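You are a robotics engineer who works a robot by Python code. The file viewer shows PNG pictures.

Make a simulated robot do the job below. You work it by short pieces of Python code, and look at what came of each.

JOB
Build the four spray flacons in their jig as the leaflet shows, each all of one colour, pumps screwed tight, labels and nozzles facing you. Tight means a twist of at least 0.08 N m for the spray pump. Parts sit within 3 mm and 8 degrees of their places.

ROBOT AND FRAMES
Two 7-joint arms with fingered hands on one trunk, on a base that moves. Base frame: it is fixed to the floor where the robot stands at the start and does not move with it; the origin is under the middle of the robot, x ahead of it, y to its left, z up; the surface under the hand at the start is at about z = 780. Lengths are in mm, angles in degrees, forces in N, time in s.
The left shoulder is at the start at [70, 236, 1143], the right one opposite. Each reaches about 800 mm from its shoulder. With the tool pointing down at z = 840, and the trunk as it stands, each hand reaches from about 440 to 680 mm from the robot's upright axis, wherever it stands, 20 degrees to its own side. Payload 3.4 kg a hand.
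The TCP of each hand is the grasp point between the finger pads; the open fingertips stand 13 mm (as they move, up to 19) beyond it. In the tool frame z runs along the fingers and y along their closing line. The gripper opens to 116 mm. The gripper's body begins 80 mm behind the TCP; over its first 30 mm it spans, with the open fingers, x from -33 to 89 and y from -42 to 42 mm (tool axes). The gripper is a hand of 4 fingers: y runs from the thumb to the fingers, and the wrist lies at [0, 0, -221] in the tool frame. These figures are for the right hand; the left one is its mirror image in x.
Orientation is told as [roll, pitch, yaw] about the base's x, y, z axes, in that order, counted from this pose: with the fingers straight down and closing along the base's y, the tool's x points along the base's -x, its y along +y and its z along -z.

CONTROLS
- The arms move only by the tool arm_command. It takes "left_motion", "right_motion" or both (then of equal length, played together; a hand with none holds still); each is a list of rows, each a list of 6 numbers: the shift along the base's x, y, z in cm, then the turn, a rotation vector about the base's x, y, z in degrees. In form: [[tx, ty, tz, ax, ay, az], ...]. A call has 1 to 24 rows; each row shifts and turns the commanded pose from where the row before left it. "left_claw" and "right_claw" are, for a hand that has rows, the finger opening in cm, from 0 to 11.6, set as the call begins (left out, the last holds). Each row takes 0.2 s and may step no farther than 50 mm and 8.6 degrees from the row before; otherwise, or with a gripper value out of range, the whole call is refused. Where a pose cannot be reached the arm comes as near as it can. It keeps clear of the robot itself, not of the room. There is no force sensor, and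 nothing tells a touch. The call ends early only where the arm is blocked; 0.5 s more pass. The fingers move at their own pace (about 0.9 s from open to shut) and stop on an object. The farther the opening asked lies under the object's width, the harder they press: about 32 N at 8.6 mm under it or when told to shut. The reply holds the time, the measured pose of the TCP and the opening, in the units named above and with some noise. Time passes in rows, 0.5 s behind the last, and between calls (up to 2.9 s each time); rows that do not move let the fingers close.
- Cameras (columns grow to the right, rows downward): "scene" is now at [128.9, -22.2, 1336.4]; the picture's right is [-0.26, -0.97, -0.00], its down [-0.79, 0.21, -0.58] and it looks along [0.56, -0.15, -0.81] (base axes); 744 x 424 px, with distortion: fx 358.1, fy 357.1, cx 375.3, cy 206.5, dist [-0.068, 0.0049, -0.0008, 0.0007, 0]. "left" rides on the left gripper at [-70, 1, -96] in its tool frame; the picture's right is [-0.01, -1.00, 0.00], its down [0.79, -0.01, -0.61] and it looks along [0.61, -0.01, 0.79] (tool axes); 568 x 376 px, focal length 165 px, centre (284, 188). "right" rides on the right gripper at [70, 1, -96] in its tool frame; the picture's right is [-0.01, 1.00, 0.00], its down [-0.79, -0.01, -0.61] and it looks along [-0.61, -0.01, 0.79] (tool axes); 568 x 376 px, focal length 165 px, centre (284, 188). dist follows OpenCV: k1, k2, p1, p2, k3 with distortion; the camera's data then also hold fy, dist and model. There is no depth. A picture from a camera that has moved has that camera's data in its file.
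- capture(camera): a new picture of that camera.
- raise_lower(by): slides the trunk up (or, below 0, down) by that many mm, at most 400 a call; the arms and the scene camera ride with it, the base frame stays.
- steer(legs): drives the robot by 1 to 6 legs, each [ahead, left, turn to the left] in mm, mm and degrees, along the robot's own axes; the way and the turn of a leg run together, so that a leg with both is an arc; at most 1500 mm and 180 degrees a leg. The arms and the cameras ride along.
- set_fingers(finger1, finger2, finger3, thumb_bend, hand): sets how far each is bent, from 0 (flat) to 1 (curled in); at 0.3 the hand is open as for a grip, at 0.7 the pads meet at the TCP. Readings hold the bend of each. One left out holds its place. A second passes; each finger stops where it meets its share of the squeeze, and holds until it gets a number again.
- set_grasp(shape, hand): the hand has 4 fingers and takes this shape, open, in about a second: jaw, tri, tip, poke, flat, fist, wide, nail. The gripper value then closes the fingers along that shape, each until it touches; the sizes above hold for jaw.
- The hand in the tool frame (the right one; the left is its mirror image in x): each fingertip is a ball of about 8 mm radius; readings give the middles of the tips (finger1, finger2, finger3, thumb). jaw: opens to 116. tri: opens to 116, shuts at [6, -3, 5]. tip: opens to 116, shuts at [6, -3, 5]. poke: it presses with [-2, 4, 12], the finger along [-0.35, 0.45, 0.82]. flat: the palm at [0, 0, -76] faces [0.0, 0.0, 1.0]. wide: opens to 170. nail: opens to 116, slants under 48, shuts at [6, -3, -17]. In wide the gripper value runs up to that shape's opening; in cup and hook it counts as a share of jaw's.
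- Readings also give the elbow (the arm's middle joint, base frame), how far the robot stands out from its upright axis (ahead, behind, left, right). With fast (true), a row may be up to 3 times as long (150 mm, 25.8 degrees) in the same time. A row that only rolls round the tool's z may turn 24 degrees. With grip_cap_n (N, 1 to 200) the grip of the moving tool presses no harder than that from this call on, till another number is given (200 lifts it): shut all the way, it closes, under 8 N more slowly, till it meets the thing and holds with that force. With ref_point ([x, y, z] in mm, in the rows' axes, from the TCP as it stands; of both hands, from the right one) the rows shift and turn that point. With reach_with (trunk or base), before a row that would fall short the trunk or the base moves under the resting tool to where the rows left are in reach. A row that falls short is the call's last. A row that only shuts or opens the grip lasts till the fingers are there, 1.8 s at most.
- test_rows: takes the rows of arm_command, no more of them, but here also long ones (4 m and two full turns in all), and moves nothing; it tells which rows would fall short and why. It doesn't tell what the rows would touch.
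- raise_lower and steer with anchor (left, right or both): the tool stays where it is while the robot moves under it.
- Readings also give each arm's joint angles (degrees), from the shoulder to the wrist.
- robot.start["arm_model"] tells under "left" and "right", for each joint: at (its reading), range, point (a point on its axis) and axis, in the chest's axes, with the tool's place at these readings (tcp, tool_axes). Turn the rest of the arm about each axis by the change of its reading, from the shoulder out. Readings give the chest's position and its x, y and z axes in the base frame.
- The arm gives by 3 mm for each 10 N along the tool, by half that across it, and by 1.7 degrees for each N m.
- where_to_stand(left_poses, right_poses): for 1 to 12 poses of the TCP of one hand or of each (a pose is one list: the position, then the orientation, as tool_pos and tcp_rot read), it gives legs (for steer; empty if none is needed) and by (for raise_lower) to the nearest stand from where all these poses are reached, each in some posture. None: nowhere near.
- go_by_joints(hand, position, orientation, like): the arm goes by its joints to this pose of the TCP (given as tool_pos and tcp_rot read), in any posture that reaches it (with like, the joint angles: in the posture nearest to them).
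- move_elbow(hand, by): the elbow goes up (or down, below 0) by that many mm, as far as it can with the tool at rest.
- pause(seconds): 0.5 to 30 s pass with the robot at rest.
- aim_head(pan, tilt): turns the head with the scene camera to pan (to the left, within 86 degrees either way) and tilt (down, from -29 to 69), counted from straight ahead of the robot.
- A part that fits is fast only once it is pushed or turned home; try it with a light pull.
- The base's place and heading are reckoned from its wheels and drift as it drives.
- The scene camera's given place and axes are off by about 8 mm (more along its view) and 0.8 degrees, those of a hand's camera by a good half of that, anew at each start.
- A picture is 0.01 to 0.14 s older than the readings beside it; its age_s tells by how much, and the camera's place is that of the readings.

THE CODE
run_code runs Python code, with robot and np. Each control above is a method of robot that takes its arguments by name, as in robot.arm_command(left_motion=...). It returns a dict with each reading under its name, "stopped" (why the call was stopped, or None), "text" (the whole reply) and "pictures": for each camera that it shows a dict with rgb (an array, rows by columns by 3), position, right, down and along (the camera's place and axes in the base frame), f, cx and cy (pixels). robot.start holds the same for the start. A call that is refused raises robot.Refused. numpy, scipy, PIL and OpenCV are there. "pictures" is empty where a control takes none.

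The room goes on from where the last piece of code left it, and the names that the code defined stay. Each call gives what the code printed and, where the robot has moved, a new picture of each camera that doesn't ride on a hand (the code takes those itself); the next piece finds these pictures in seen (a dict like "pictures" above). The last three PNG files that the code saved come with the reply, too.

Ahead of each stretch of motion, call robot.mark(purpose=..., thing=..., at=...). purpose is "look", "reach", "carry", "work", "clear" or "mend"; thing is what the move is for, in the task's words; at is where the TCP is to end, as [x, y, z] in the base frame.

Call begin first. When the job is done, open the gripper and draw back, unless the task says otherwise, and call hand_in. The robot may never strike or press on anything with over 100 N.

Request:
begin()

```text
The code runs in /workdir/runs/start0.
clock: 0.0
left_tool_pos: [408.9, -38.5, 1042.2]
left_tcp_rot: [0.1, 0.0, 0.0]
left_width: 115.7
left_shape: jaw
left_bend: [0.3, 0.3, 0.3, 0.3]
left_fingertips: [[-19.1, 65.5, 5.1], [19.3, 66.3, 4.9], [19.1, -66.6, 5.1], [-18.8, -66.1, 6.0]]
left_joint angles: [97.4, 9.0, -76.7, 89.8, -82.7, 104.4, -7.4]
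left_elbow: [341.2, 252.8, 1183.3]
right_tool_pos: [315.3, -357.7, 1121.9]
right_tcp_rot: [0.1, 0.1, 0.0]
right_width: 115.8
right_shape: jaw
right_bend: [0.3, 0.3, 0.3, 0.3]
right_fingertips: [[19.3, 66.1, 5.3], [-18.6, 65.6, 4.8], [-18.4, -66.3, 4.7], [19.1, -66.4, 4.7]]
right_joint angles: [24.7, 124.0, 0.1, 120.2, -49.2, 96.0, 114.8]
right_elbow: [33.9, -460.0, 1293.9]
trunk travel left (down, up): [-650.0, 290.0]
robot x, y, heading: [-0.2, -1.0, 0.1]
stands out: [505.0, 263.0, 311.0, 541.0]
chest position: [1.8, -0.3, 1143.8]
chest axes: [[1.0, 0.0, -0.0021], [0.0, 1.0, 0.0014], [0.0021, -0.0014, 1.0]]
head pan, tilt: [-14.9, 54.4]
at 0 s; pictures: scene
```

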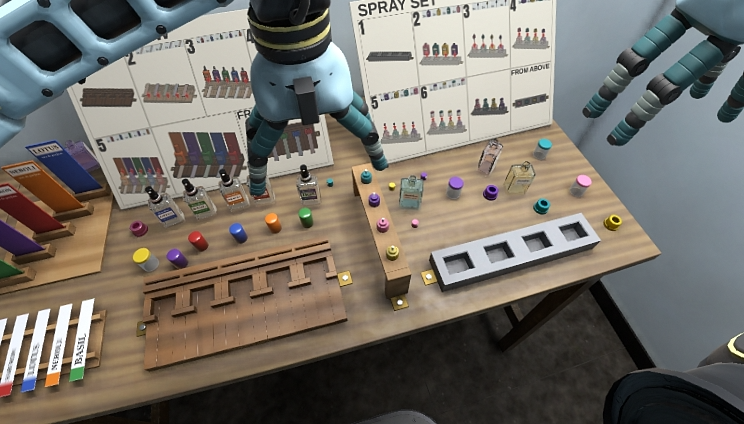

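```python
import numpy as np, cv2
from PIL import Image
print(robot.start.keys())
print(robot.start['arm_model'])
def save(p,name,scale=1,crop=None):
    im=Image.fromarray(np.asarray(p['rgb']).astype(np.uint8))
    if crop: im=im.crop(crop)
    if scale!=1: im=im.resize((int(im.width*scale),int(im.height*scale)),Image.LANCZOS)
    im.save(name)
r=robot.capture(camera='scene')
print(r.keys())
p=r['pictures']['scene']
print({k:v for k,v in p.items() if k!='rgb'})
S0=p
save(p,'a.png',5,(340,0,570,170))
save(p,'b.png',4,(340,120,680,320))
r=robot.capture(camera='right'); R0=r['pictures']['right']
r=robot.capture(camera='left'); L0=r['pictures']['left']
print({k:v for k,v in R0.items() if k!='rgb'})
Image.fromarray(np.vstack([R0['rgb'],L0['rgb']])).resize((1136,1504),Image.LANCZOS).save('c.png')
```

```text
dict_keys(['stopped', 'text', 'clock', 'left_tool_pos', 'left_tcp_rot', 'left_width', 'left_shape', 'left_bend', 'left_fingertips', 'left_joint angles', 'left_elbow', 'right_tool_pos', 'right_tcp_rot', 'right_width', 'right_shape', 'right_bend', 'right_fingertips', 'right_joint angles', 'right_elbow', 'trunk travel left (down, up)', 'robot x, y, heading', 'stands out', 'chest position', 'chest axes', 'head pan, tilt', 'pictures', 'arm_model'])
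{'left': {'at': [97.36, 8.98, -76.68, 89.82, -82.65, 104.35, -7.41], 'range': [[-66.0, 170.0], [-23.0, 147.0], [-147.0, 147.0], [2.0, 144.0], [-164.0, 164.0], [-115.0, 115.0], [-172.0, 172.0]], 'point': [[67.6, 170.8, 0.0], [67.6, 237.7, -0.1], [148.0, 250.5, 10.4], [339.0, 252.9, 42.2], [379.0, 164.2, 70.1], [404.5, -34.0, 121.7], [404.8, -34.1, 66.7]], 'axis': [[0.0, -1.0, 0.0014], [-0.1302, 0.0014, 0.9915], [-0.9794, -0.1562, -0.1284], [0.1623, -0.2289, -0.9598], [-0.1236, 0.9603, -0.25], [0.9917, 0.1286, 0.0038], [-0.0041, 0.0016, 1.0]], 'slides': [False, False, False, False, False, False, False], 'tcp': [405.4, -34.4, -99.7], 'tool_axes': [[-1.0, 0.0003, -0.0041], [0.0003, 1.0, -0.0016], [0.0041, -0.0016, -1.0]]}, 'right': {'at': [24.66, 124.02, 0.1, 120.23, -49.22, 96.02, 114.81], 'range': [[-66.0, 170.0], [-23.0, 147.0], [-147.0, 147.0], [2.0, 144.0], [-164.0, 164.0], [-115.0, 115.0], [-172.0, 172.0]], 'point': [[67.6, -167.6, 0.5], [67.6, -234.5, 0.6], [48.4, -302.4, 42.3], [29.5, -460.9, 151.9], [124.4, -440.8, 180.9], [310.6, -354.5, 203.0], [310.7, -354.6, 148.0]], 'axis': [[0.0, -1.0, 0.0014], [-0.908, -0.0006, -0.419], [-0.2345, -0.8281, 0.5092], [-0.3489, 0.5606, 0.751], [0.902, 0.4183, 0.1068], [-0.4204, 0.9073, -0.0029], [0.003, -0.0018, -1.0]], 'slides': [False, False, False, False, False, False, False], 'tcp': [311.3, -354.9, -18.4], 'tool_axes': [[-1.0, -0.0009, -0.003], [-0.0009, 1.0, -0.0018], [0.003, -0.0018, -1.0]]}}
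dict_keys(['stopped', 'text', 'taken', 'pictures'])
{'position': array([ 128.9,  -22.2, 1336.4]), 'right': array([-2.577e-01, -9.662e-01, -8.000e-04]), 'down': array([-0.7865,  0.2102, -0.5807]), 'along': array([ 0.5613, -0.149 , -0.8141]), 'f': 358.1, 'cx': 375.3, 'cy': 206.5, 'fy': 357.1, 'dist': array([-0.068 ,  0.0049, -0.0008,  0.0007,  0.    ]), 'model': 'radial', 'age_s': 0.07}
{'position': array([ 247.2, -356. , 1219.1]), 'right': array([0.008 , 1.    , 0.0014]), 'down': array([ 0.7959, -0.0072,  0.6054]), 'along': array([ 0.6054, -0.0036, -0.7959]), 'f': 165.4, 'cx': 284.0, 'cy': 188.0, 'age_s': 0.069}
at 0 s; pictures: a.png, b.png, c.png
```

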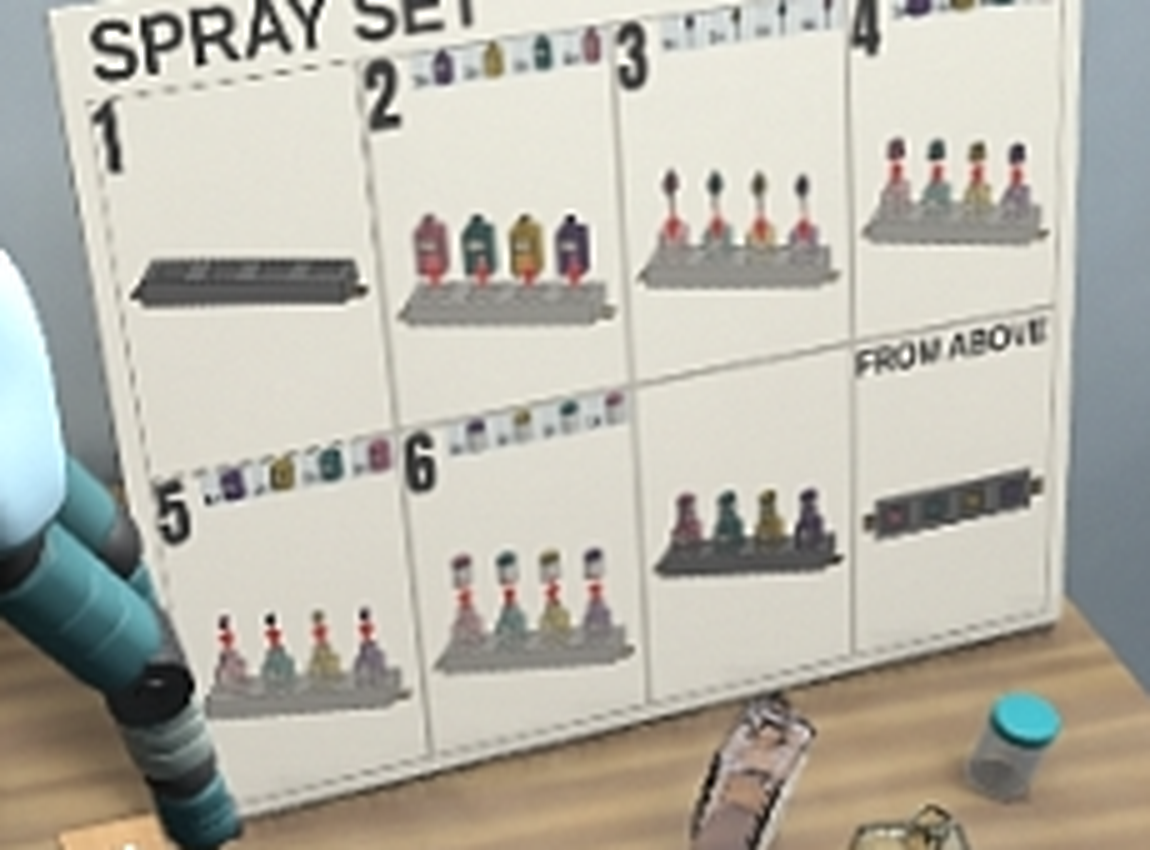

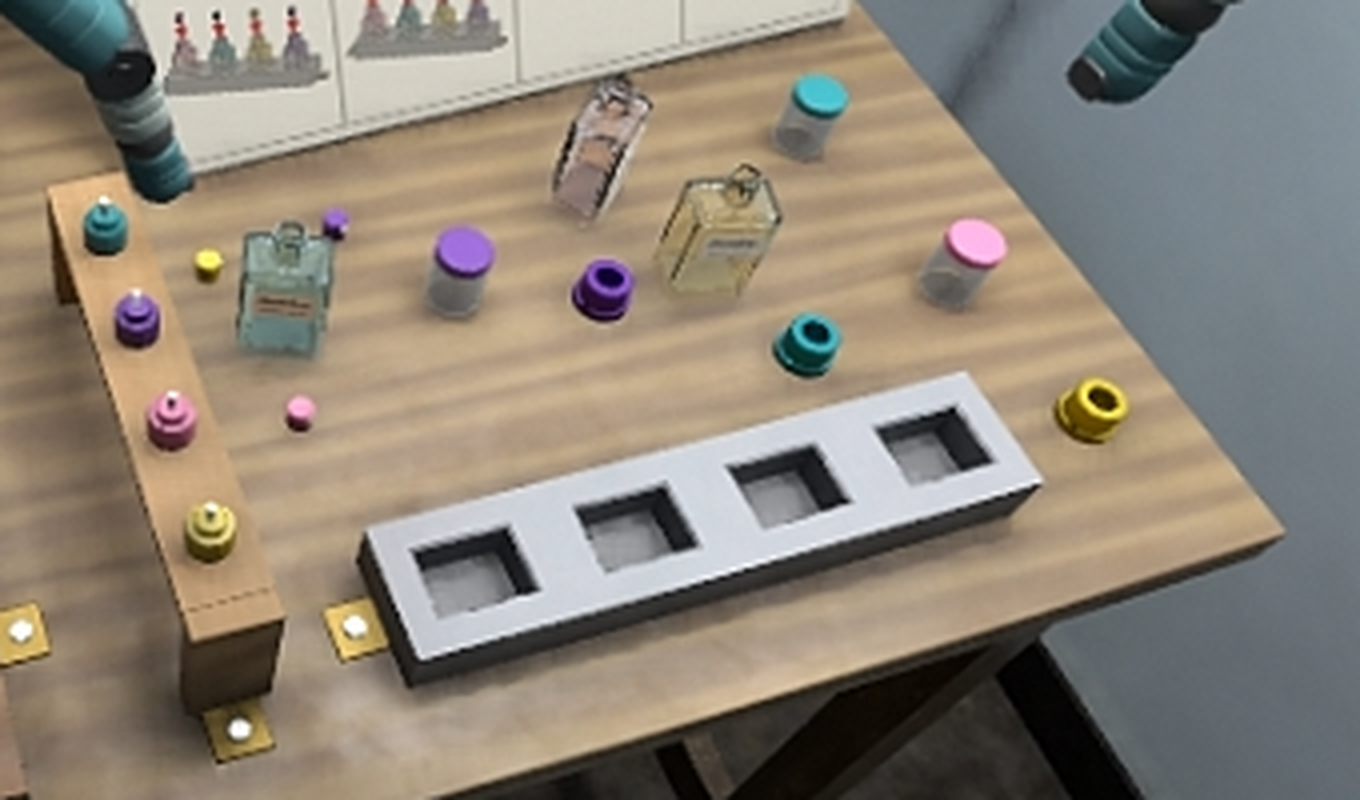

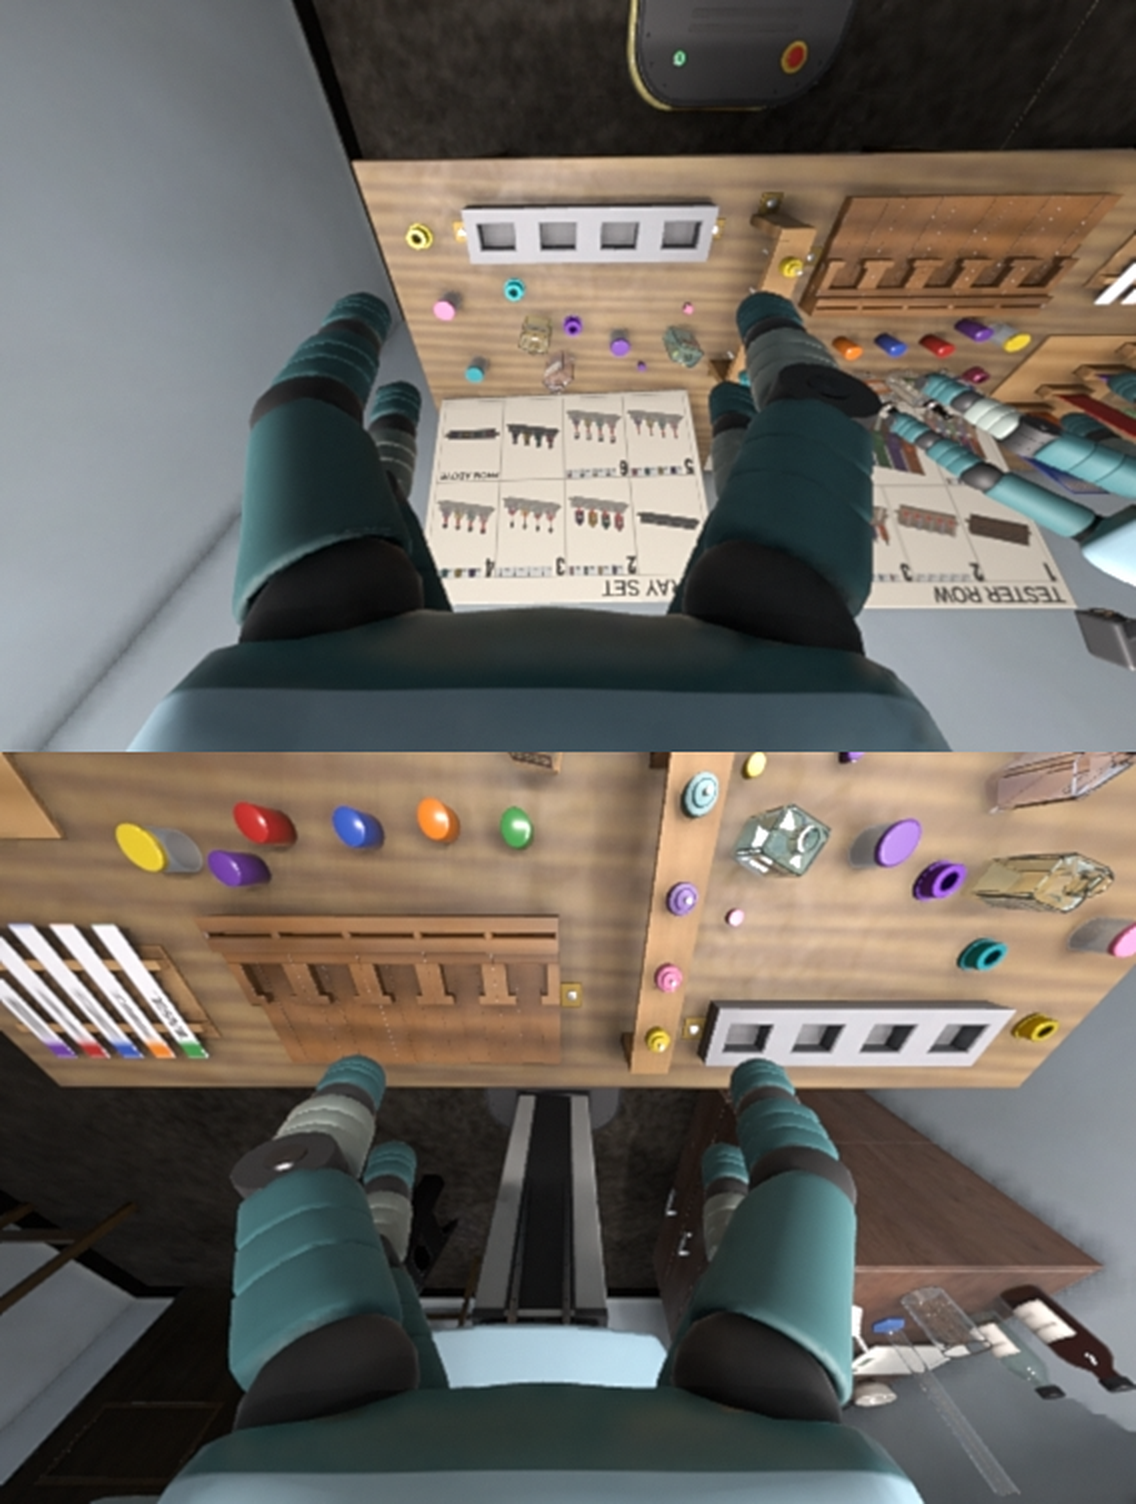

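```python
def cap(cam,n=1):
    ps=[robot.capture(camera=cam)['pictures'][cam] for _ in range(n)]
    p=dict(ps[-1])
    p['rgb']=np.mean([q['rgb'].astype(float) for q in ps],0)
    for k in ['position','right','down','along']:
        p[k]=np.mean([q[k] for q in ps],0)
    p['all']=ps
    return p
def save(p,name,scale=1,crop=None,rot=0):
    im=Image.fromarray(np.clip(np.asarray(p['rgb']),0,255).round().astype(np.uint8))
    if crop: im=im.crop(crop)
    if scale!=1: im=im.resize((int(im.width*scale),int(im.height*scale)),Image.BICUBIC)
    if rot: im=im.rotate(rot,expand=True)
    im.save(name)
S0=cap('scene',8);L0=cap('left',8);R0=cap('right',8)
print([q['position'] for q in S0['all']])
print([q['position'] for q in L0['all']])
print(np.std([q['rgb'].astype(float) for q in S0['all']],0).mean())
save(S0,'a.png',6,(110,140,350,290))
save(L0,'b.png',5,(300,0,568,170))
save(R0,'c.png',6,(170,70,420,310),180)
```

```text
[array([ 128.9,  -22.2, 1336.4]), array([ 128.9,  -22.2, 1336.4]), array([ 128.9,  -22.2, 1336.4]), array([ 128.9,  -22.2, 1336.4]), array([ 128.9,  -22.2, 1336.4]), array([ 128.9,  -22.2, 1336.4]), array([ 128.9,  -22.2, 1336.4]), array([ 128.9,  -22.2, 1336.4])]
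[array([ 478.9,  -38.4, 1138.6]), array([ 478.9,  -38.4, 1138.6]), array([ 478.9,  -38.4, 1138.6]), array([ 478.9,  -38.4, 1138.6]), array([ 478.9,  -38.4, 1138.6]), array([ 478.9,  -38.4, 1138.6]), array([ 478.9,  -38.4, 1138.6]), array([ 478.9,  -38.4, 1138.6])]
0.7209936672861542
at 0 s; pictures: a.png, b.png, c.png
```

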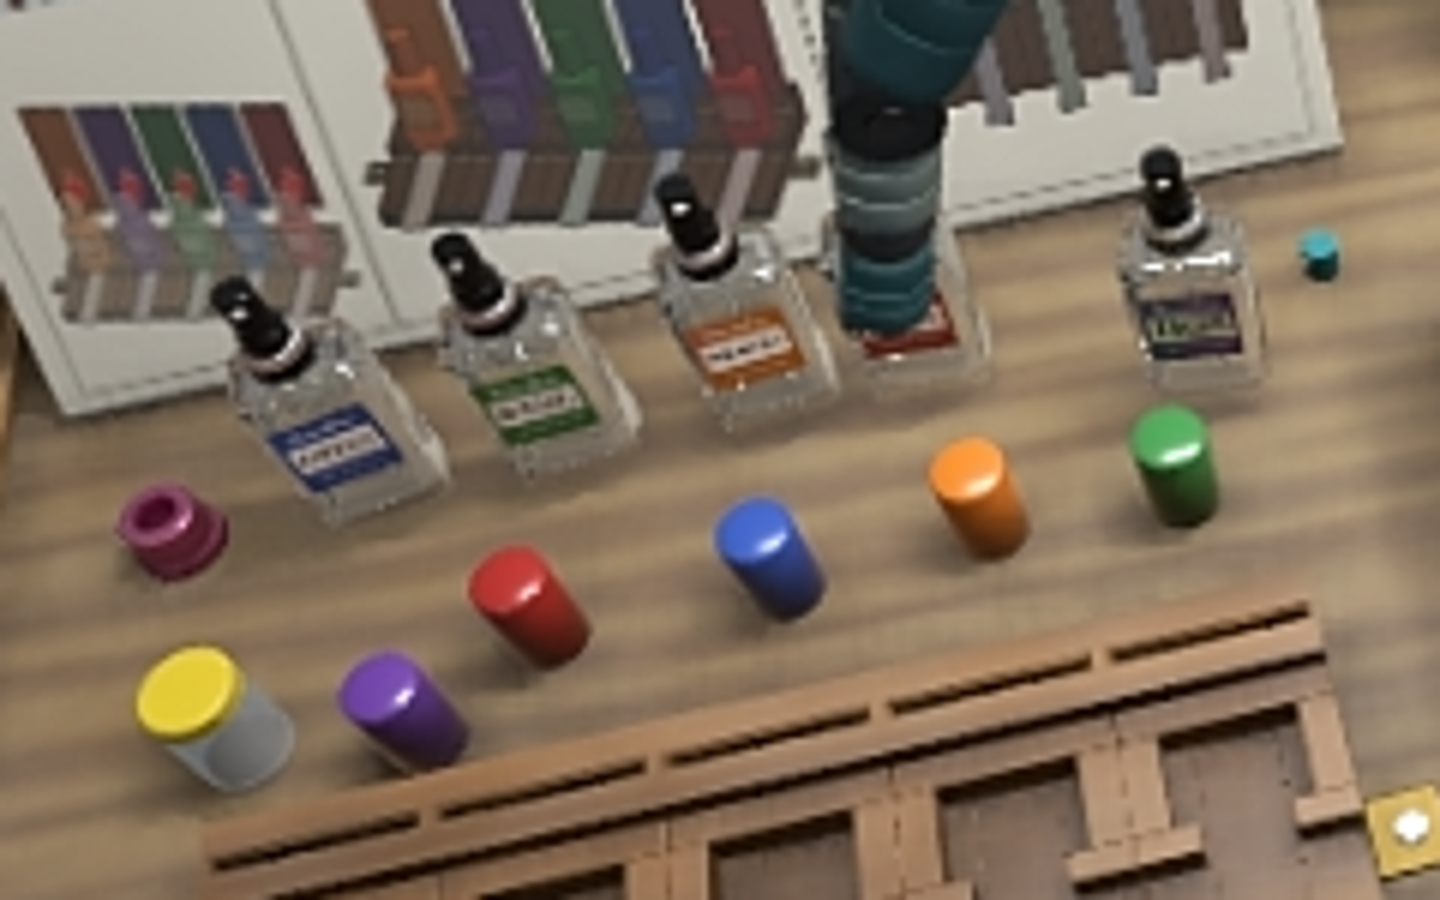

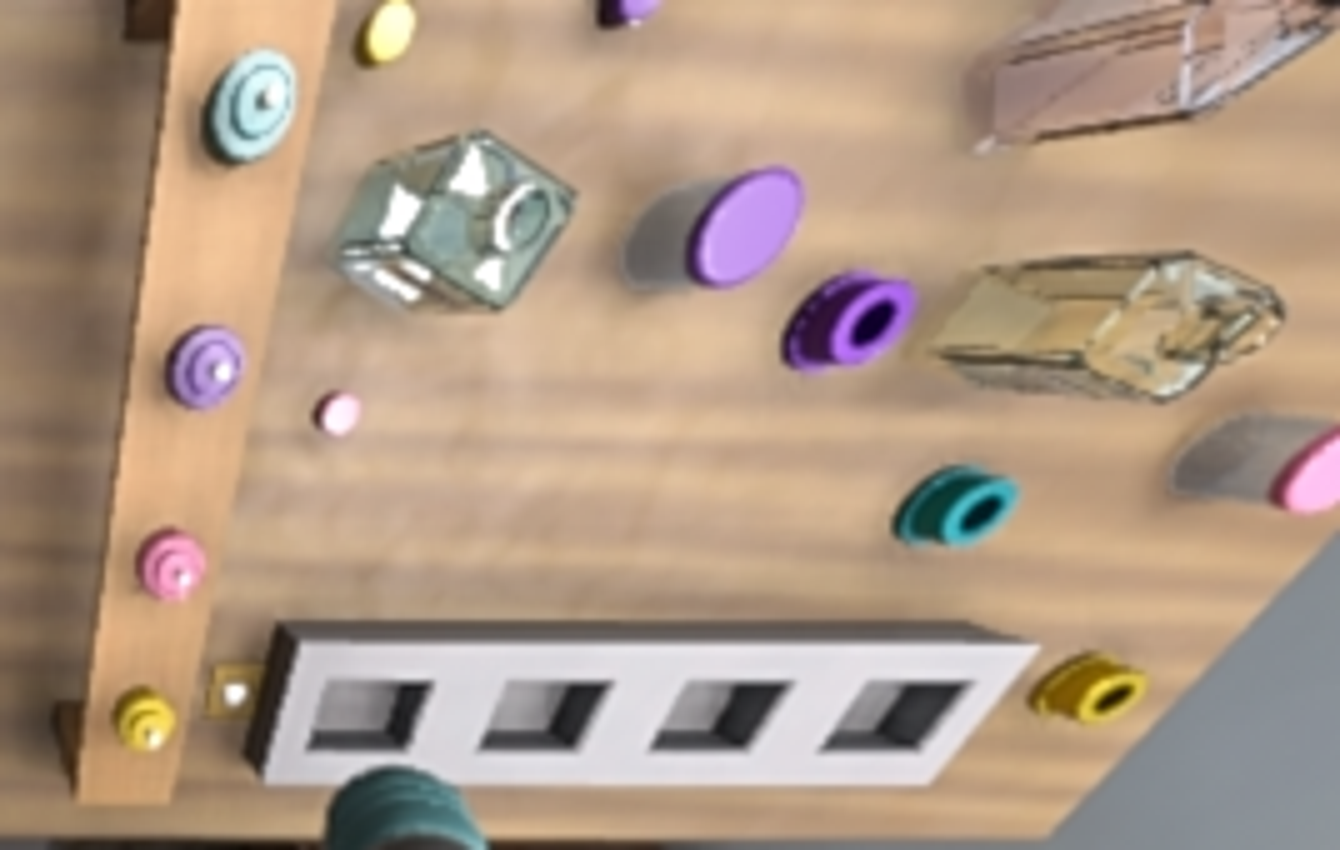

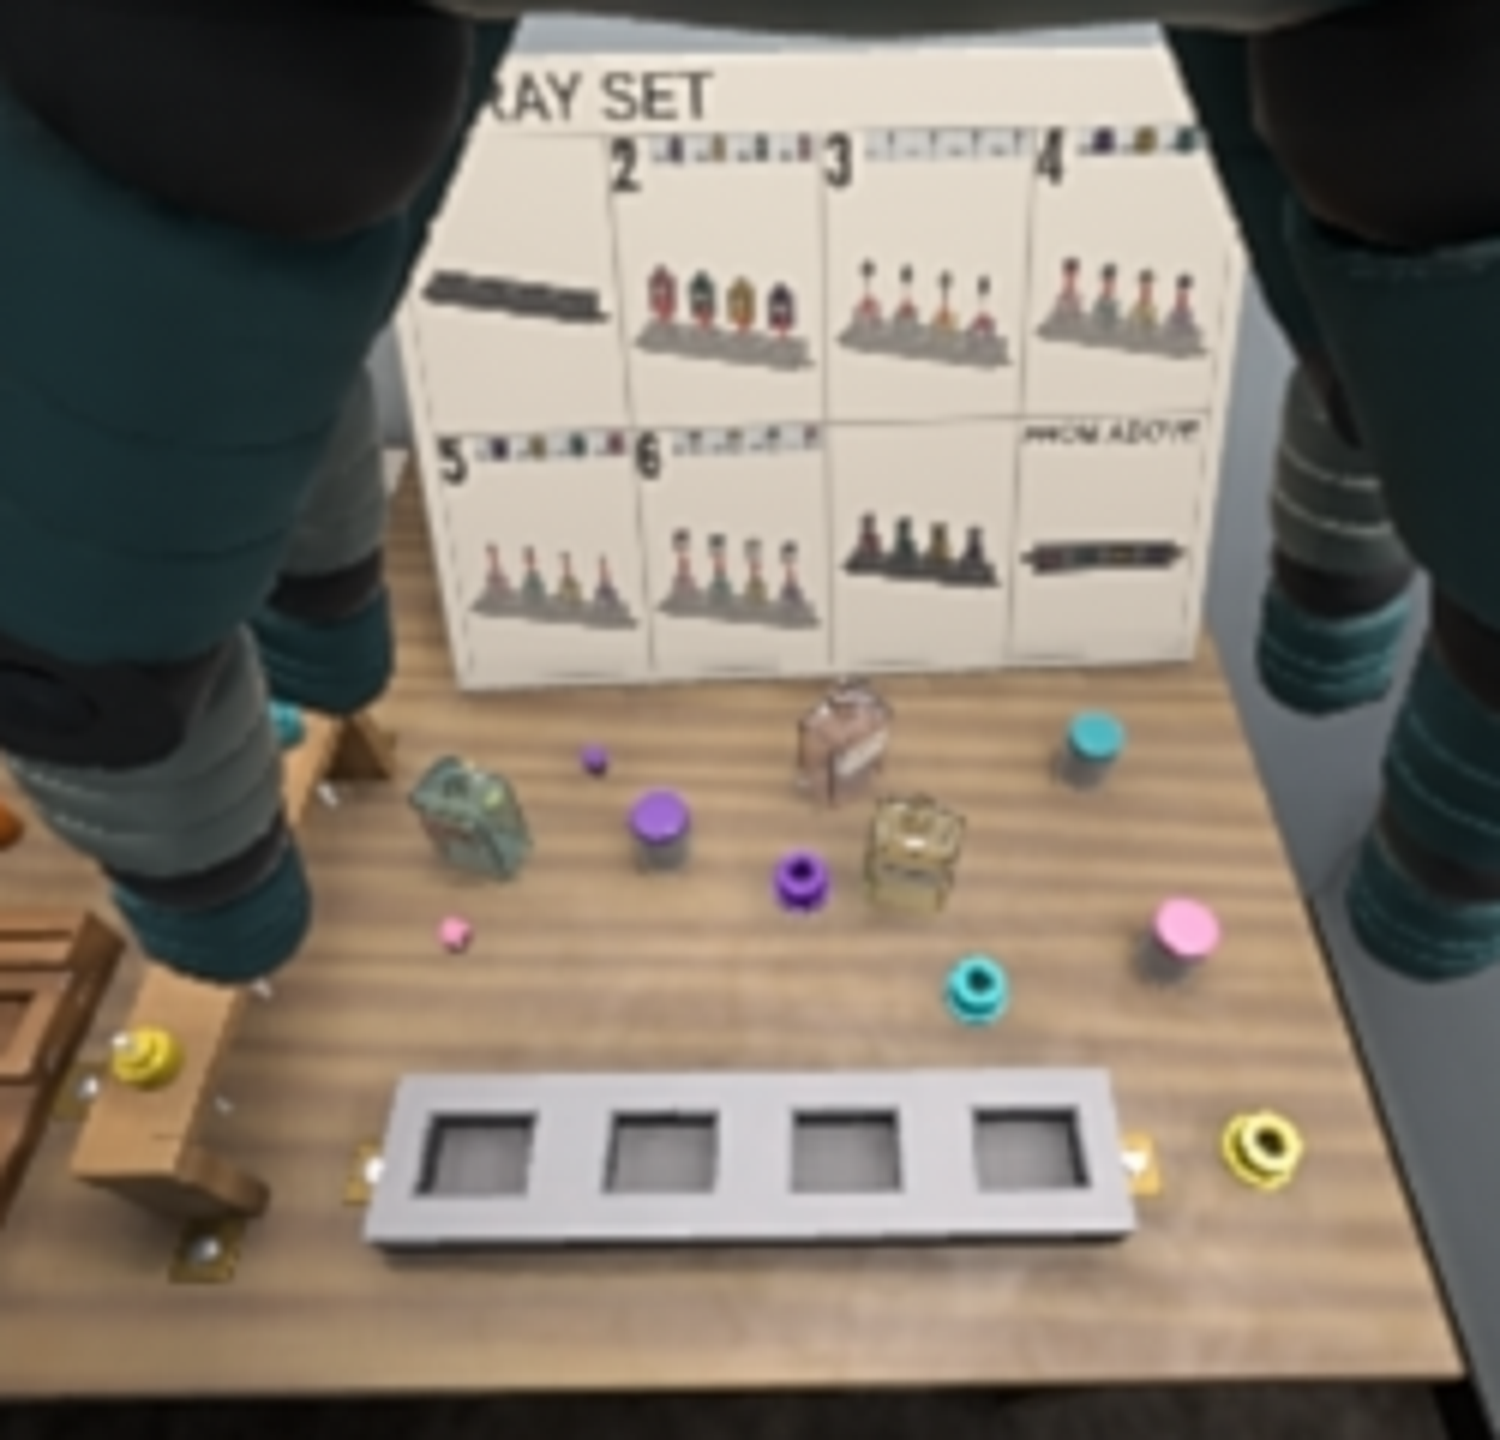

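```python
save(S0,'a.png',8,(0,110,160,240))
save(R0,'b.png',7,(400,90,568,270),180)
def ray(p,u,v):
    fx=p['f'];fy=p.get('fy',fx)
    if 'dist' in p and p['dist'] is not None:
        K=np.array([[fx,0,p['cx']],[0,fy,p['cy']],[0,0,1]])
        x,y=cv2.undistortPoints(np.array([[[u,v]]],float),K,np.array(p['dist']))[0,0]
    else:
        x=(u-p['cx'])/fx;y=(v-p['cy'])/fy
    d=np.array(p['along'])+x*np.array(p['right'])+y*np.array(p['down'])
    return np.array(p['position'],float),d/np.linalg.norm(d)
def onz(p,u,v,z):
    o,d=ray(p,u,v);return o+d*(z-o[2])/d[2]
def proj(p,X):
    X=np.atleast_2d(np.array(X,float))-p['position']
    c=np.stack([X@p['right'],X@p['down'],X@p['along']],1)
    x=c[:,0]/c[:,2];y=c[:,1]/c[:,2]
    fx=p['f'];fy=p.get('fy',fx)
    if 'dist' in p and p['dist'] is not None:
        k1,k2,p1,p2,k3=p['dist'];r2=x*x+y*y;s=1+k1*r2+k2*r2**2+k3*r2**3
        x,y=x*s+2*p1*x*y+p2*(r2+2*x*x),y*s+p1*(r2+2*y*y)+2*p2*x*y
    return np.stack([fx*x+p['cx'],fy*y+p['cy']],1)
def tri(obs):
    A=np.zeros((3,3));b=np.zeros(3)
    rs=[ray(*o) for o in obs]
    for o,d in rs:
        M=np.eye(3)-np.outer(d,d);A+=M;b+=M@o
    X=np.linalg.solve(A,b)
    return X,[np.linalg.norm(np.cross(X-o,d)) for o,d in rs]
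np.set_printoptions(precision=1,suppress=True,linewidth=150)
# pixel helpers from displayed crops (pixel-centre convention)
def Sb(x,y): return (S0,340+x/4-.5,120+y/4-.5)
def Lb(x,y): return (L0,300+x/5-.5,y/5-.5)
def Rb(x,y): return (R0,420-x/6-.5,310-y/6-.5)
pts={'jigFL':[Sb(417,660),Lb(266,783),Rb(364,1240)],
'jigFR':[Sb(1041,482),Lb(930,783),Rb(1137,1230)],
'jigBL':[Sb(366,531),Lb(298,643),Rb(401,1075)],
'jigBR':[Sb(965,373),Lb(1038,645),Rb(1108,1068)],
'boltL':[Sb(355,627),Lb(234,692),Rb(373,1168)],
'purplecap':[Sb(465,250),Lb(750,226),Rb(660,816)],
'pinkact':[Sb(301,408),Lb(341,413),Rb(453,932)],
'purplecollar':[Sb(607,276),Lb(874,320),Rb(802,871)],
'tealcollar':[Sb(815,329),Lb(982,510),Rb(979,979)],
'yelcollar':[Sb(1102,397),Lb(1113,693),Rb(1269,1142)],
'yelstem':[Sb(211,510),Lb(152,739),Rb(121,1043)],
'tealneck':[Sb(289,233),Lb(524,215)],
'tablecorner':[Sb(1283,530),Lb(1050,836),Rb(1466,1372)],
}
for k,o in pts.items():
    X,e=tri(o);print(k,X,np.array(e),'| pair S-L',tri(o[:2])[0], 'L-R',tri(o[1:])[0] if len(o)>2 else '')
```

```text
jigFL [ 319.  -186.7  809.8] [3.1 2.5 2.7] | pair S-L [ 318.  -184.9  812.6] L-R [ 319.1 -188.4  812. ]
jigFR [ 321.  -475.8  811.1] [0.7 1.3 1.2] | pair S-L [ 320.7 -473.5  812.5] L-R [ 320.7 -476.2  810.9]
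jigBL [ 379.  -185.6  809.3] [1.8 2.4 3.5] | pair S-L [ 377.2 -183.9  811.5] L-R [ 379.3 -186.5  811. ]
jigBR [ 380.5 -475.9  810.6] [0.7 2.5 2.1] | pair S-L [ 379.5 -472.8  812.4] L-R [ 380.1 -476.3  810.2]
boltL [ 349.5 -173.7  784.7] [2.4 1.9 3. ] | pair S-L [ 348.  -172.6  785.9] L-R [ 350.1 -174.8  787.2]
purplecap [ 502.8 -281.7  814.5] [3.1 2.1 2.2] | pair S-L [ 500.1 -276.4  821.3] L-R [ 501.8 -283.4  814.5]
pinkact [ 453.5 -185.6  790.5] [2.9 2.5 2.6] | pair S-L [ 451.4 -182.5  796.2] L-R [ 452.8 -187.2  791.3]
purplecollar [ 481.2 -349.6  798.4] [3.  2.3 2.4] | pair S-L [ 479.  -343.4  805. ] L-R [ 480.2 -351.2  797.9]
tealcollar [ 425.5 -429.1  799.7] [2.  2.3 1.6] | pair S-L [ 424.8 -424.7  803.3] L-R [ 424.7 -430.1  798.3]
yelcollar [ 356.  -540.3  798.5] [2.  2.  0.4] | pair S-L [ 356.1 -539.5  799.1] L-R [ 355.5 -540.9  796.5]
yelstem [ 368.8 -113.8  878.8] [2.7 2.4 3.1] | pair S-L [ 367.2 -112.4  881. ] L-R [ 368.9 -115.6  880.6]
tealneck [ 498.7 -186.6  863.2] [1.3 1.3] | pair S-L [ 498.7 -186.6  863.2] L-R 
tablecorner [ 278.1 -597.1  781.2] [0.9 1.5 0.7] | pair S-L [ 278.1 -595.3  782.2] L-R [ 277.6 -597.9  780. ]
at 0 s; pictures: a.png, b.png
```

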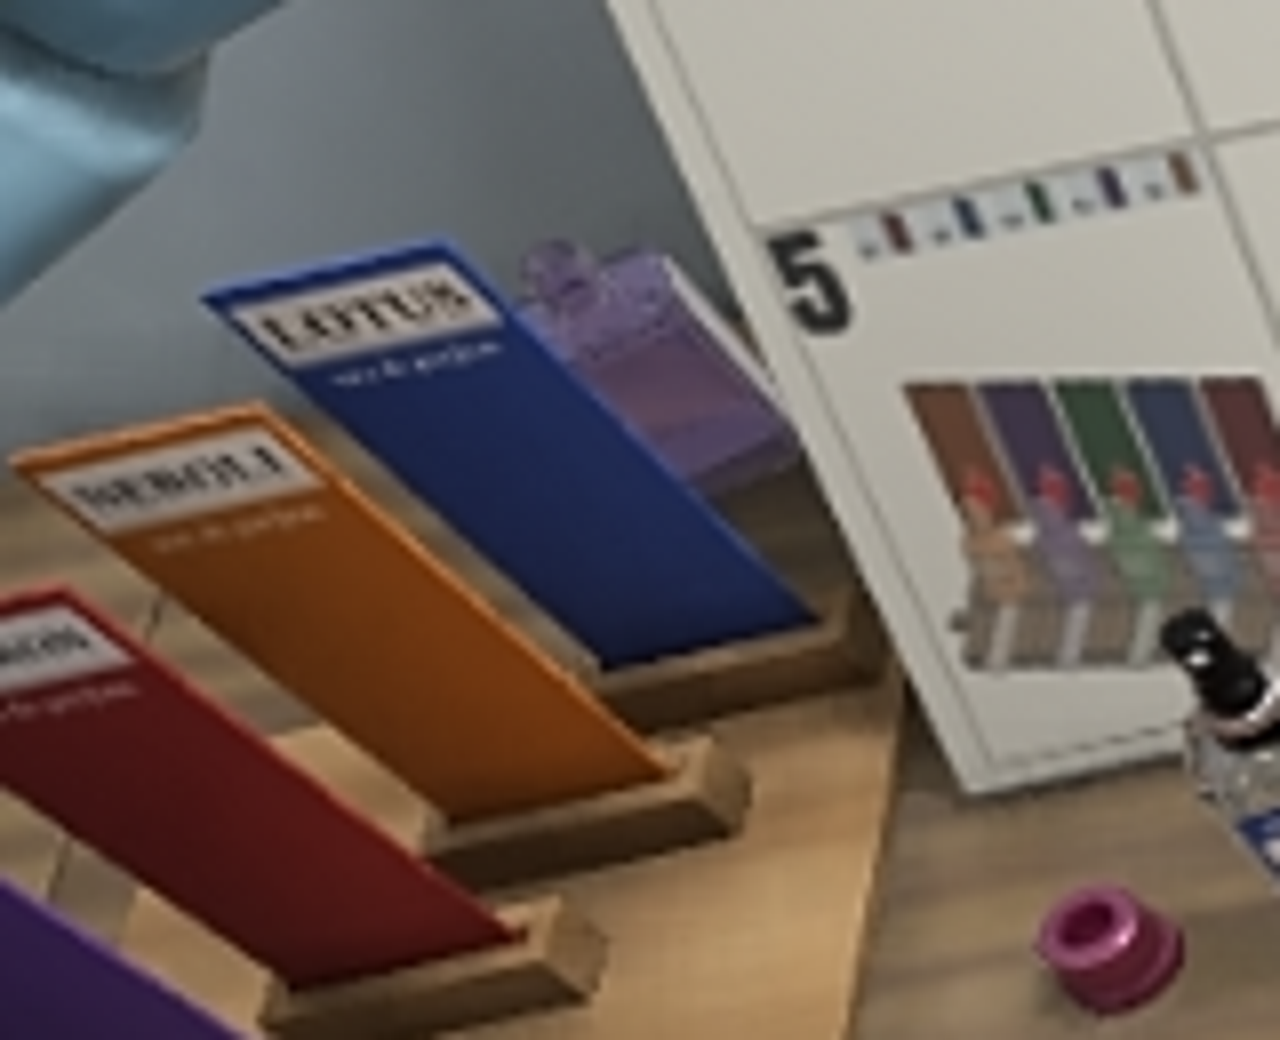

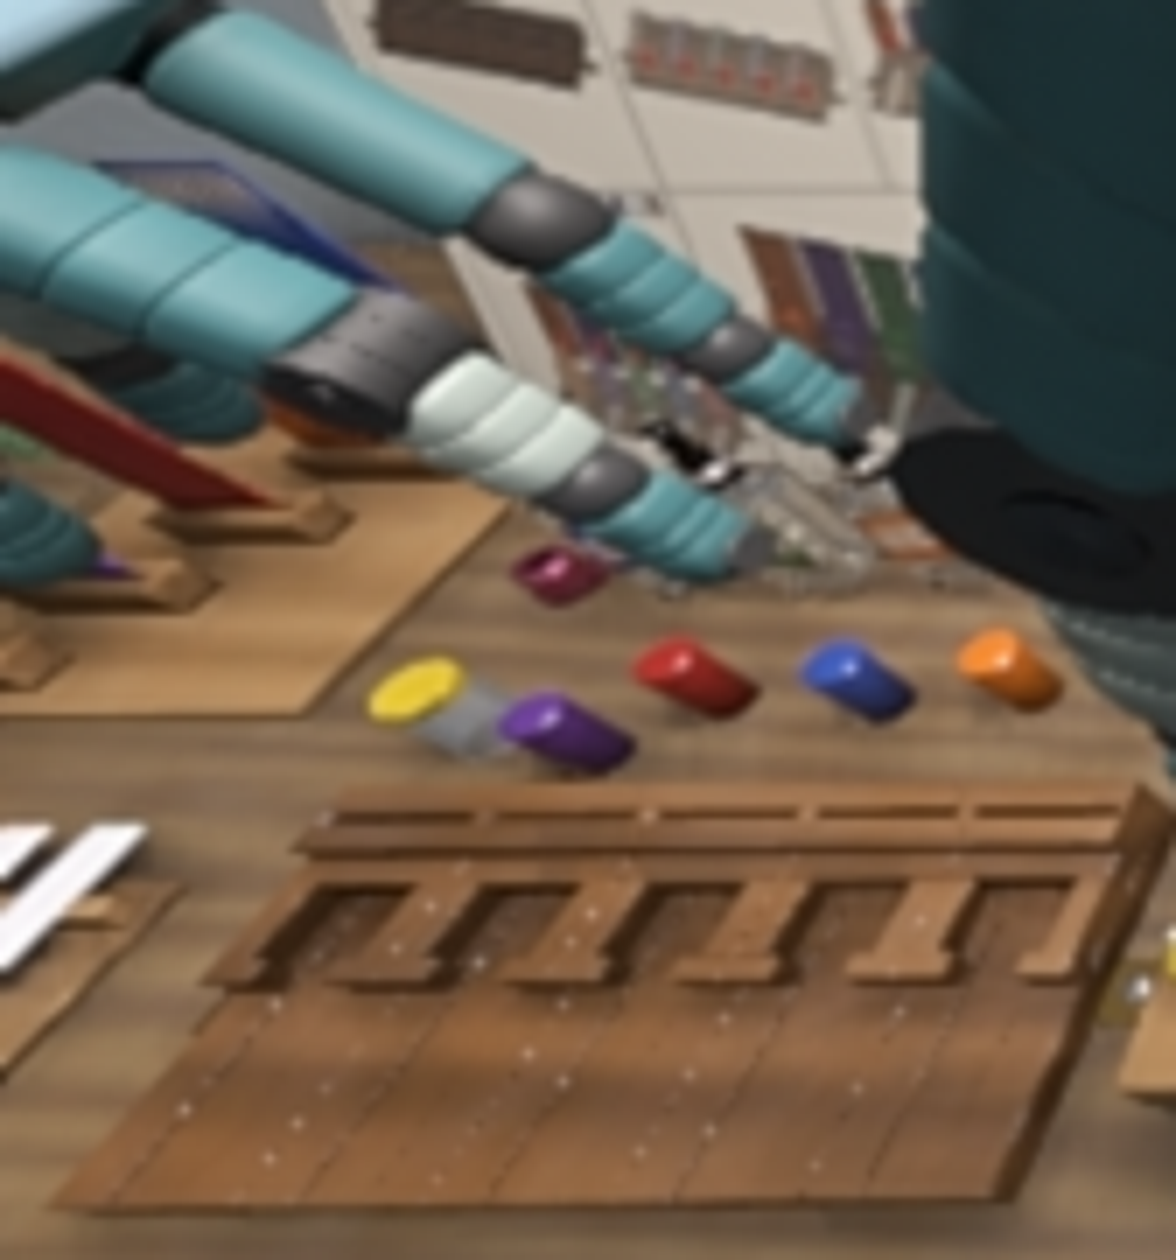

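```python
def Sc(x,y): return (S0,x/8-.5,110+y/8-.5)
def Sa(x,y): return (S0,110+x/6-.5,140+y/6-.5)
print('purple neck',onz(*Sc(555,265),860),'base',onz(*Sc(800,455),780),onz(*Sc(715,500),780))
print('lotus top',[onz(*Sc(x,y),z) for x,y,z in [(600,672,792),(825,625,792)]])
for z in (880,900,920): print(z,onz(*Sc(203,297),z),onz(*Sc(445,240),z))
print('leaflet1 corner',onz(*Sc(968,795),780),onz(*Sa(1340,147),780))
print('leaflet2 corner',onz(*Sb(850,20),780),onz(*Rb(465,688),780),onz(*Rb(1195,660),780))
print('pink collar',onz(*Sa(155,515),798),'yellow cap',onz(*Sa(190,692),814),'teal act',onz(*Sa(1319,245),791))
print('purple tester cap',onz(*Sa(385,690),812),'lotus tester top',onz(*Sa(232,290),880))
for n,(x,y,z) in dict(yelact=(208,258,791),puract=(336,218,791),tealcap=(821,95,814),pinkcap=(975,243,814),yelneck=(745,180,860),pinkneck=(622,88,860),tealpump=(104,202,879),purpump=(137,296,879),pinkpump=(172,397,879)).items():
    print(n,onz(*Sb(x,y),z))
def topview(p,z,x0,x1,y0,y1,s=2):
    xs=np.arange(x1,x0,-1/s);ys=np.arange(y1,y0,-1/s)
    X,Y=np.meshgrid(xs,ys,indexing='ij')
    P=np.stack([X.ravel(),Y.ravel(),np.full(X.size,z)],1)
    uv=proj(p,P).astype(np.float32)
    bad=((P-p['position'])@p['along'])<=1
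    uv[bad]=-100
    im=cv2.remap(np.asarray(p['rgb']).astype(np.float32),uv[:,0].reshape(X.shape),uv[:,1].reshape(X.shape),cv2.INTER_CUBIC)
    return np.clip(im,0,255).astype(np.uint8)
im=topview(S0,780,250,900,-650,600,1.2)
for y in range(-600,601,100): cv2.line(im,(int((600-y)*1.2),0),(int((600-y)*1.2),im.shape[0]),(255,255,0),1);cv2.putText(im,str(y),(int((600-y)*1.2),15),0,.5,(255,0,0),1)
for x in range(300,900,100): cv2.line(im,(0,int((900-x)*1.2)),(im.shape[1],int((900-x)*1.2)),(255,255,0),1);cv2.putText(im,str(x),(0,int((900-x)*1.2)),0,.5,(255,0,0),1)
Image.fromarray(im).save('a.png')
```

```text
purple neck [767.5 443.2 860. ] base [771.5 429.5 780. ] [760.6 450.5 780. ]
lotus top [array([692.5, 458.9, 792. ]), array([692.5, 401.3, 792. ])]
880 [756.7 514.6 880. ] [759.  455.2 880. ]
900 [729.1 491.1 900. ] [731.4 434.3 900. ]
920 [701.6 467.6 920. ] [703.8 413.4 920. ]
leaflet1 corner [636.4 363.3 780. ] [641.2 -66.5 780. ]
leaflet2 corner [ 633.6 -583.1  780. ] [ 612.6 -158.4  780. ] [ 630.  -582.4  780. ]
pink collar [572.6 316.8 798. ] yellow cap [493.8 289.3 814. ] teal act [590.  -50.6 791. ]
purple tester cap [481.8 234.7 812. ] lotus tester top [579.1 252.7 880. ]
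yelact [ 549.2 -166.7  791. ]
puract [ 557.5 -236.   791. ]
tealcap [ 554.8 -501.6  814. ]
pinkcap [ 445.4 -522.6  814. ]
yelneck [ 477.4 -396.   860. ]
pinkneck [ 545.4 -367.8  860. ]
tealpump [ 522.1 -109.5  879. ]
purpump [ 469.8 -110.1  879. ]
pinkpump [ 419.1 -110.6  879. ]
at 0 s; pictures: a.png
```

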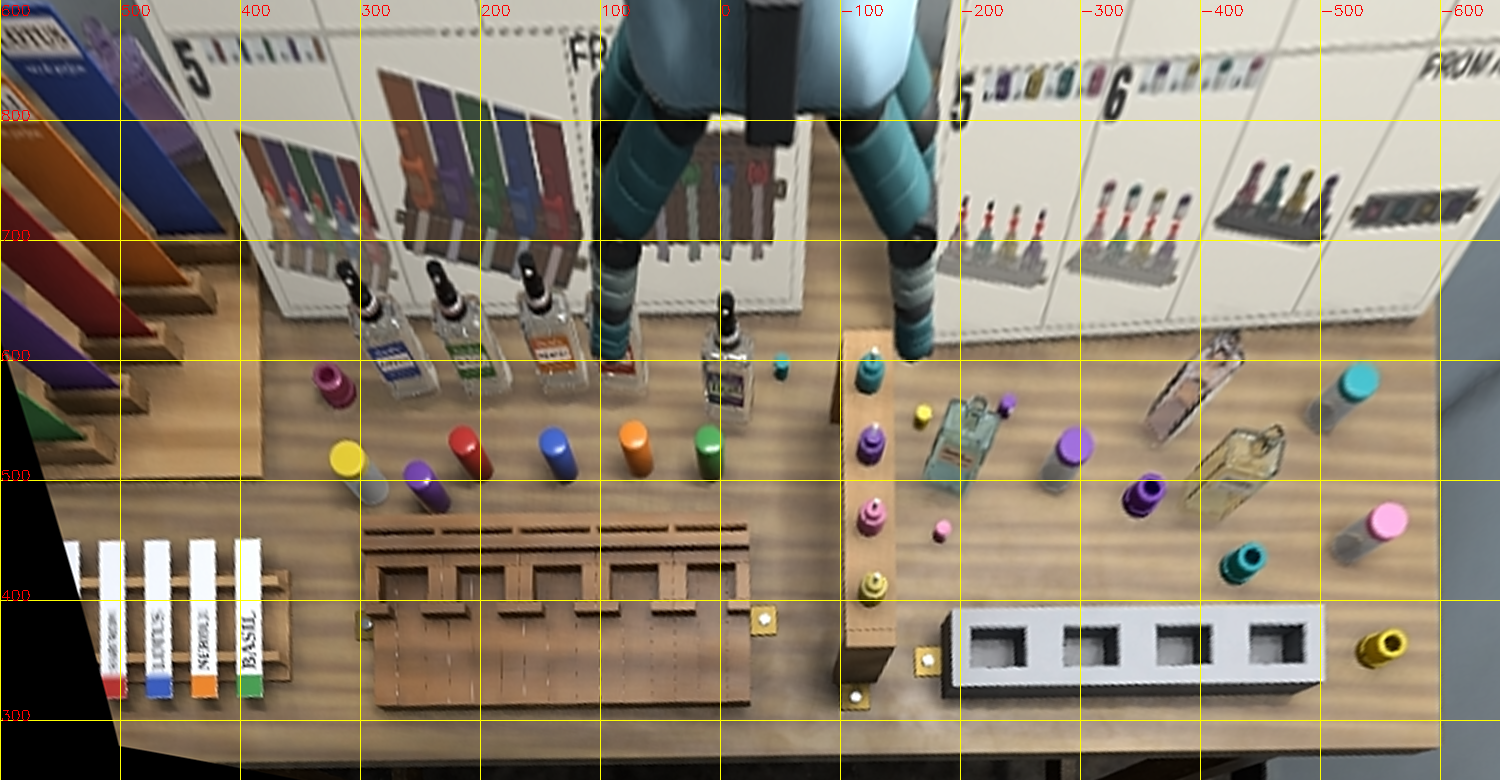

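```python
print('floor edge',onz(S0,590,288,0),onz(S0,650,380,0),onz(R0,180,78,0),onz(R0,148,5,0))
print('base front',onz(R0,350,53,250),onz(R0,350,53,150),onz(R0,317,20,250))
# leaflets
print('leaf2 TL', tri([(S0,350.5,2),]*1+[(R0,420-60/6,310-45/6)]))
save(S0,'a.png',3,(400,200,744,424))
save(L0,'b.png',2.5)
save(R0,'c.png',2.5,rot=180)
for k,(x,y) in dict(p1a=(411,553),p1b=(512,525),p1c=(540,591),p1d=(437,621),p4a=(876,428),p4b=(960,405),p4c=(995,462),p4d=(909,487)).items(): print(k,onz(*Sb(x,y),810))
for k,(x,y) in dict(p1a=(428,1113),p1b=(538,1111),p1c=(528,1193),p1d=(413,1196),p4a=(972,1108),p4b=(1078,1106),p4c=(1091,1189),p4d=(981,1190)).items(): print(k,onz(*Rb(x,y),810))
```

```text
floor edge [ 434.3 -999.2    0. ] [   62.8 -1013.5     0. ] [ 319.4 -993.9    0. ] [   13.  -1035.7    -0. ]
base front [216.4 -54.4 250. ] [213.2 -23.3 150. ] [ 108.8 -216.4  250. ]
leaf2 TL (array([ 619.1, -117.6, 1105.7]), [np.float64(6.613859062434776), np.float64(6.613859062434682)])
p1a [ 363.2 -198.1  810. ]
p1b [ 364.3 -243.6  810. ]
p1c [ 333.2 -242.5  810. ]
p1d [ 331.9 -197.2  810. ]
p4a [ 366.2 -419.6  810. ]
p4b [ 366.7 -463.8  810. ]
p4c [ 336.3 -462.   810. ]
p4d [ 335.6 -417.4  810. ]
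p1a [ 366.6 -202.2  810. ]
p1b [ 367.  -246.1  810. ]
p1c [ 336.6 -247.2  810. ]
p1d [ 335.9 -203.4  810. ]
p4a [ 366.7 -420.1  810. ]
p4b [ 367.2 -462.8  810. ]
p4c [ 336.2 -462.5  810. ]
p4d [ 336.2 -420.4  810. ]
at 0 s; pictures: a.png, b.png, c.png
```

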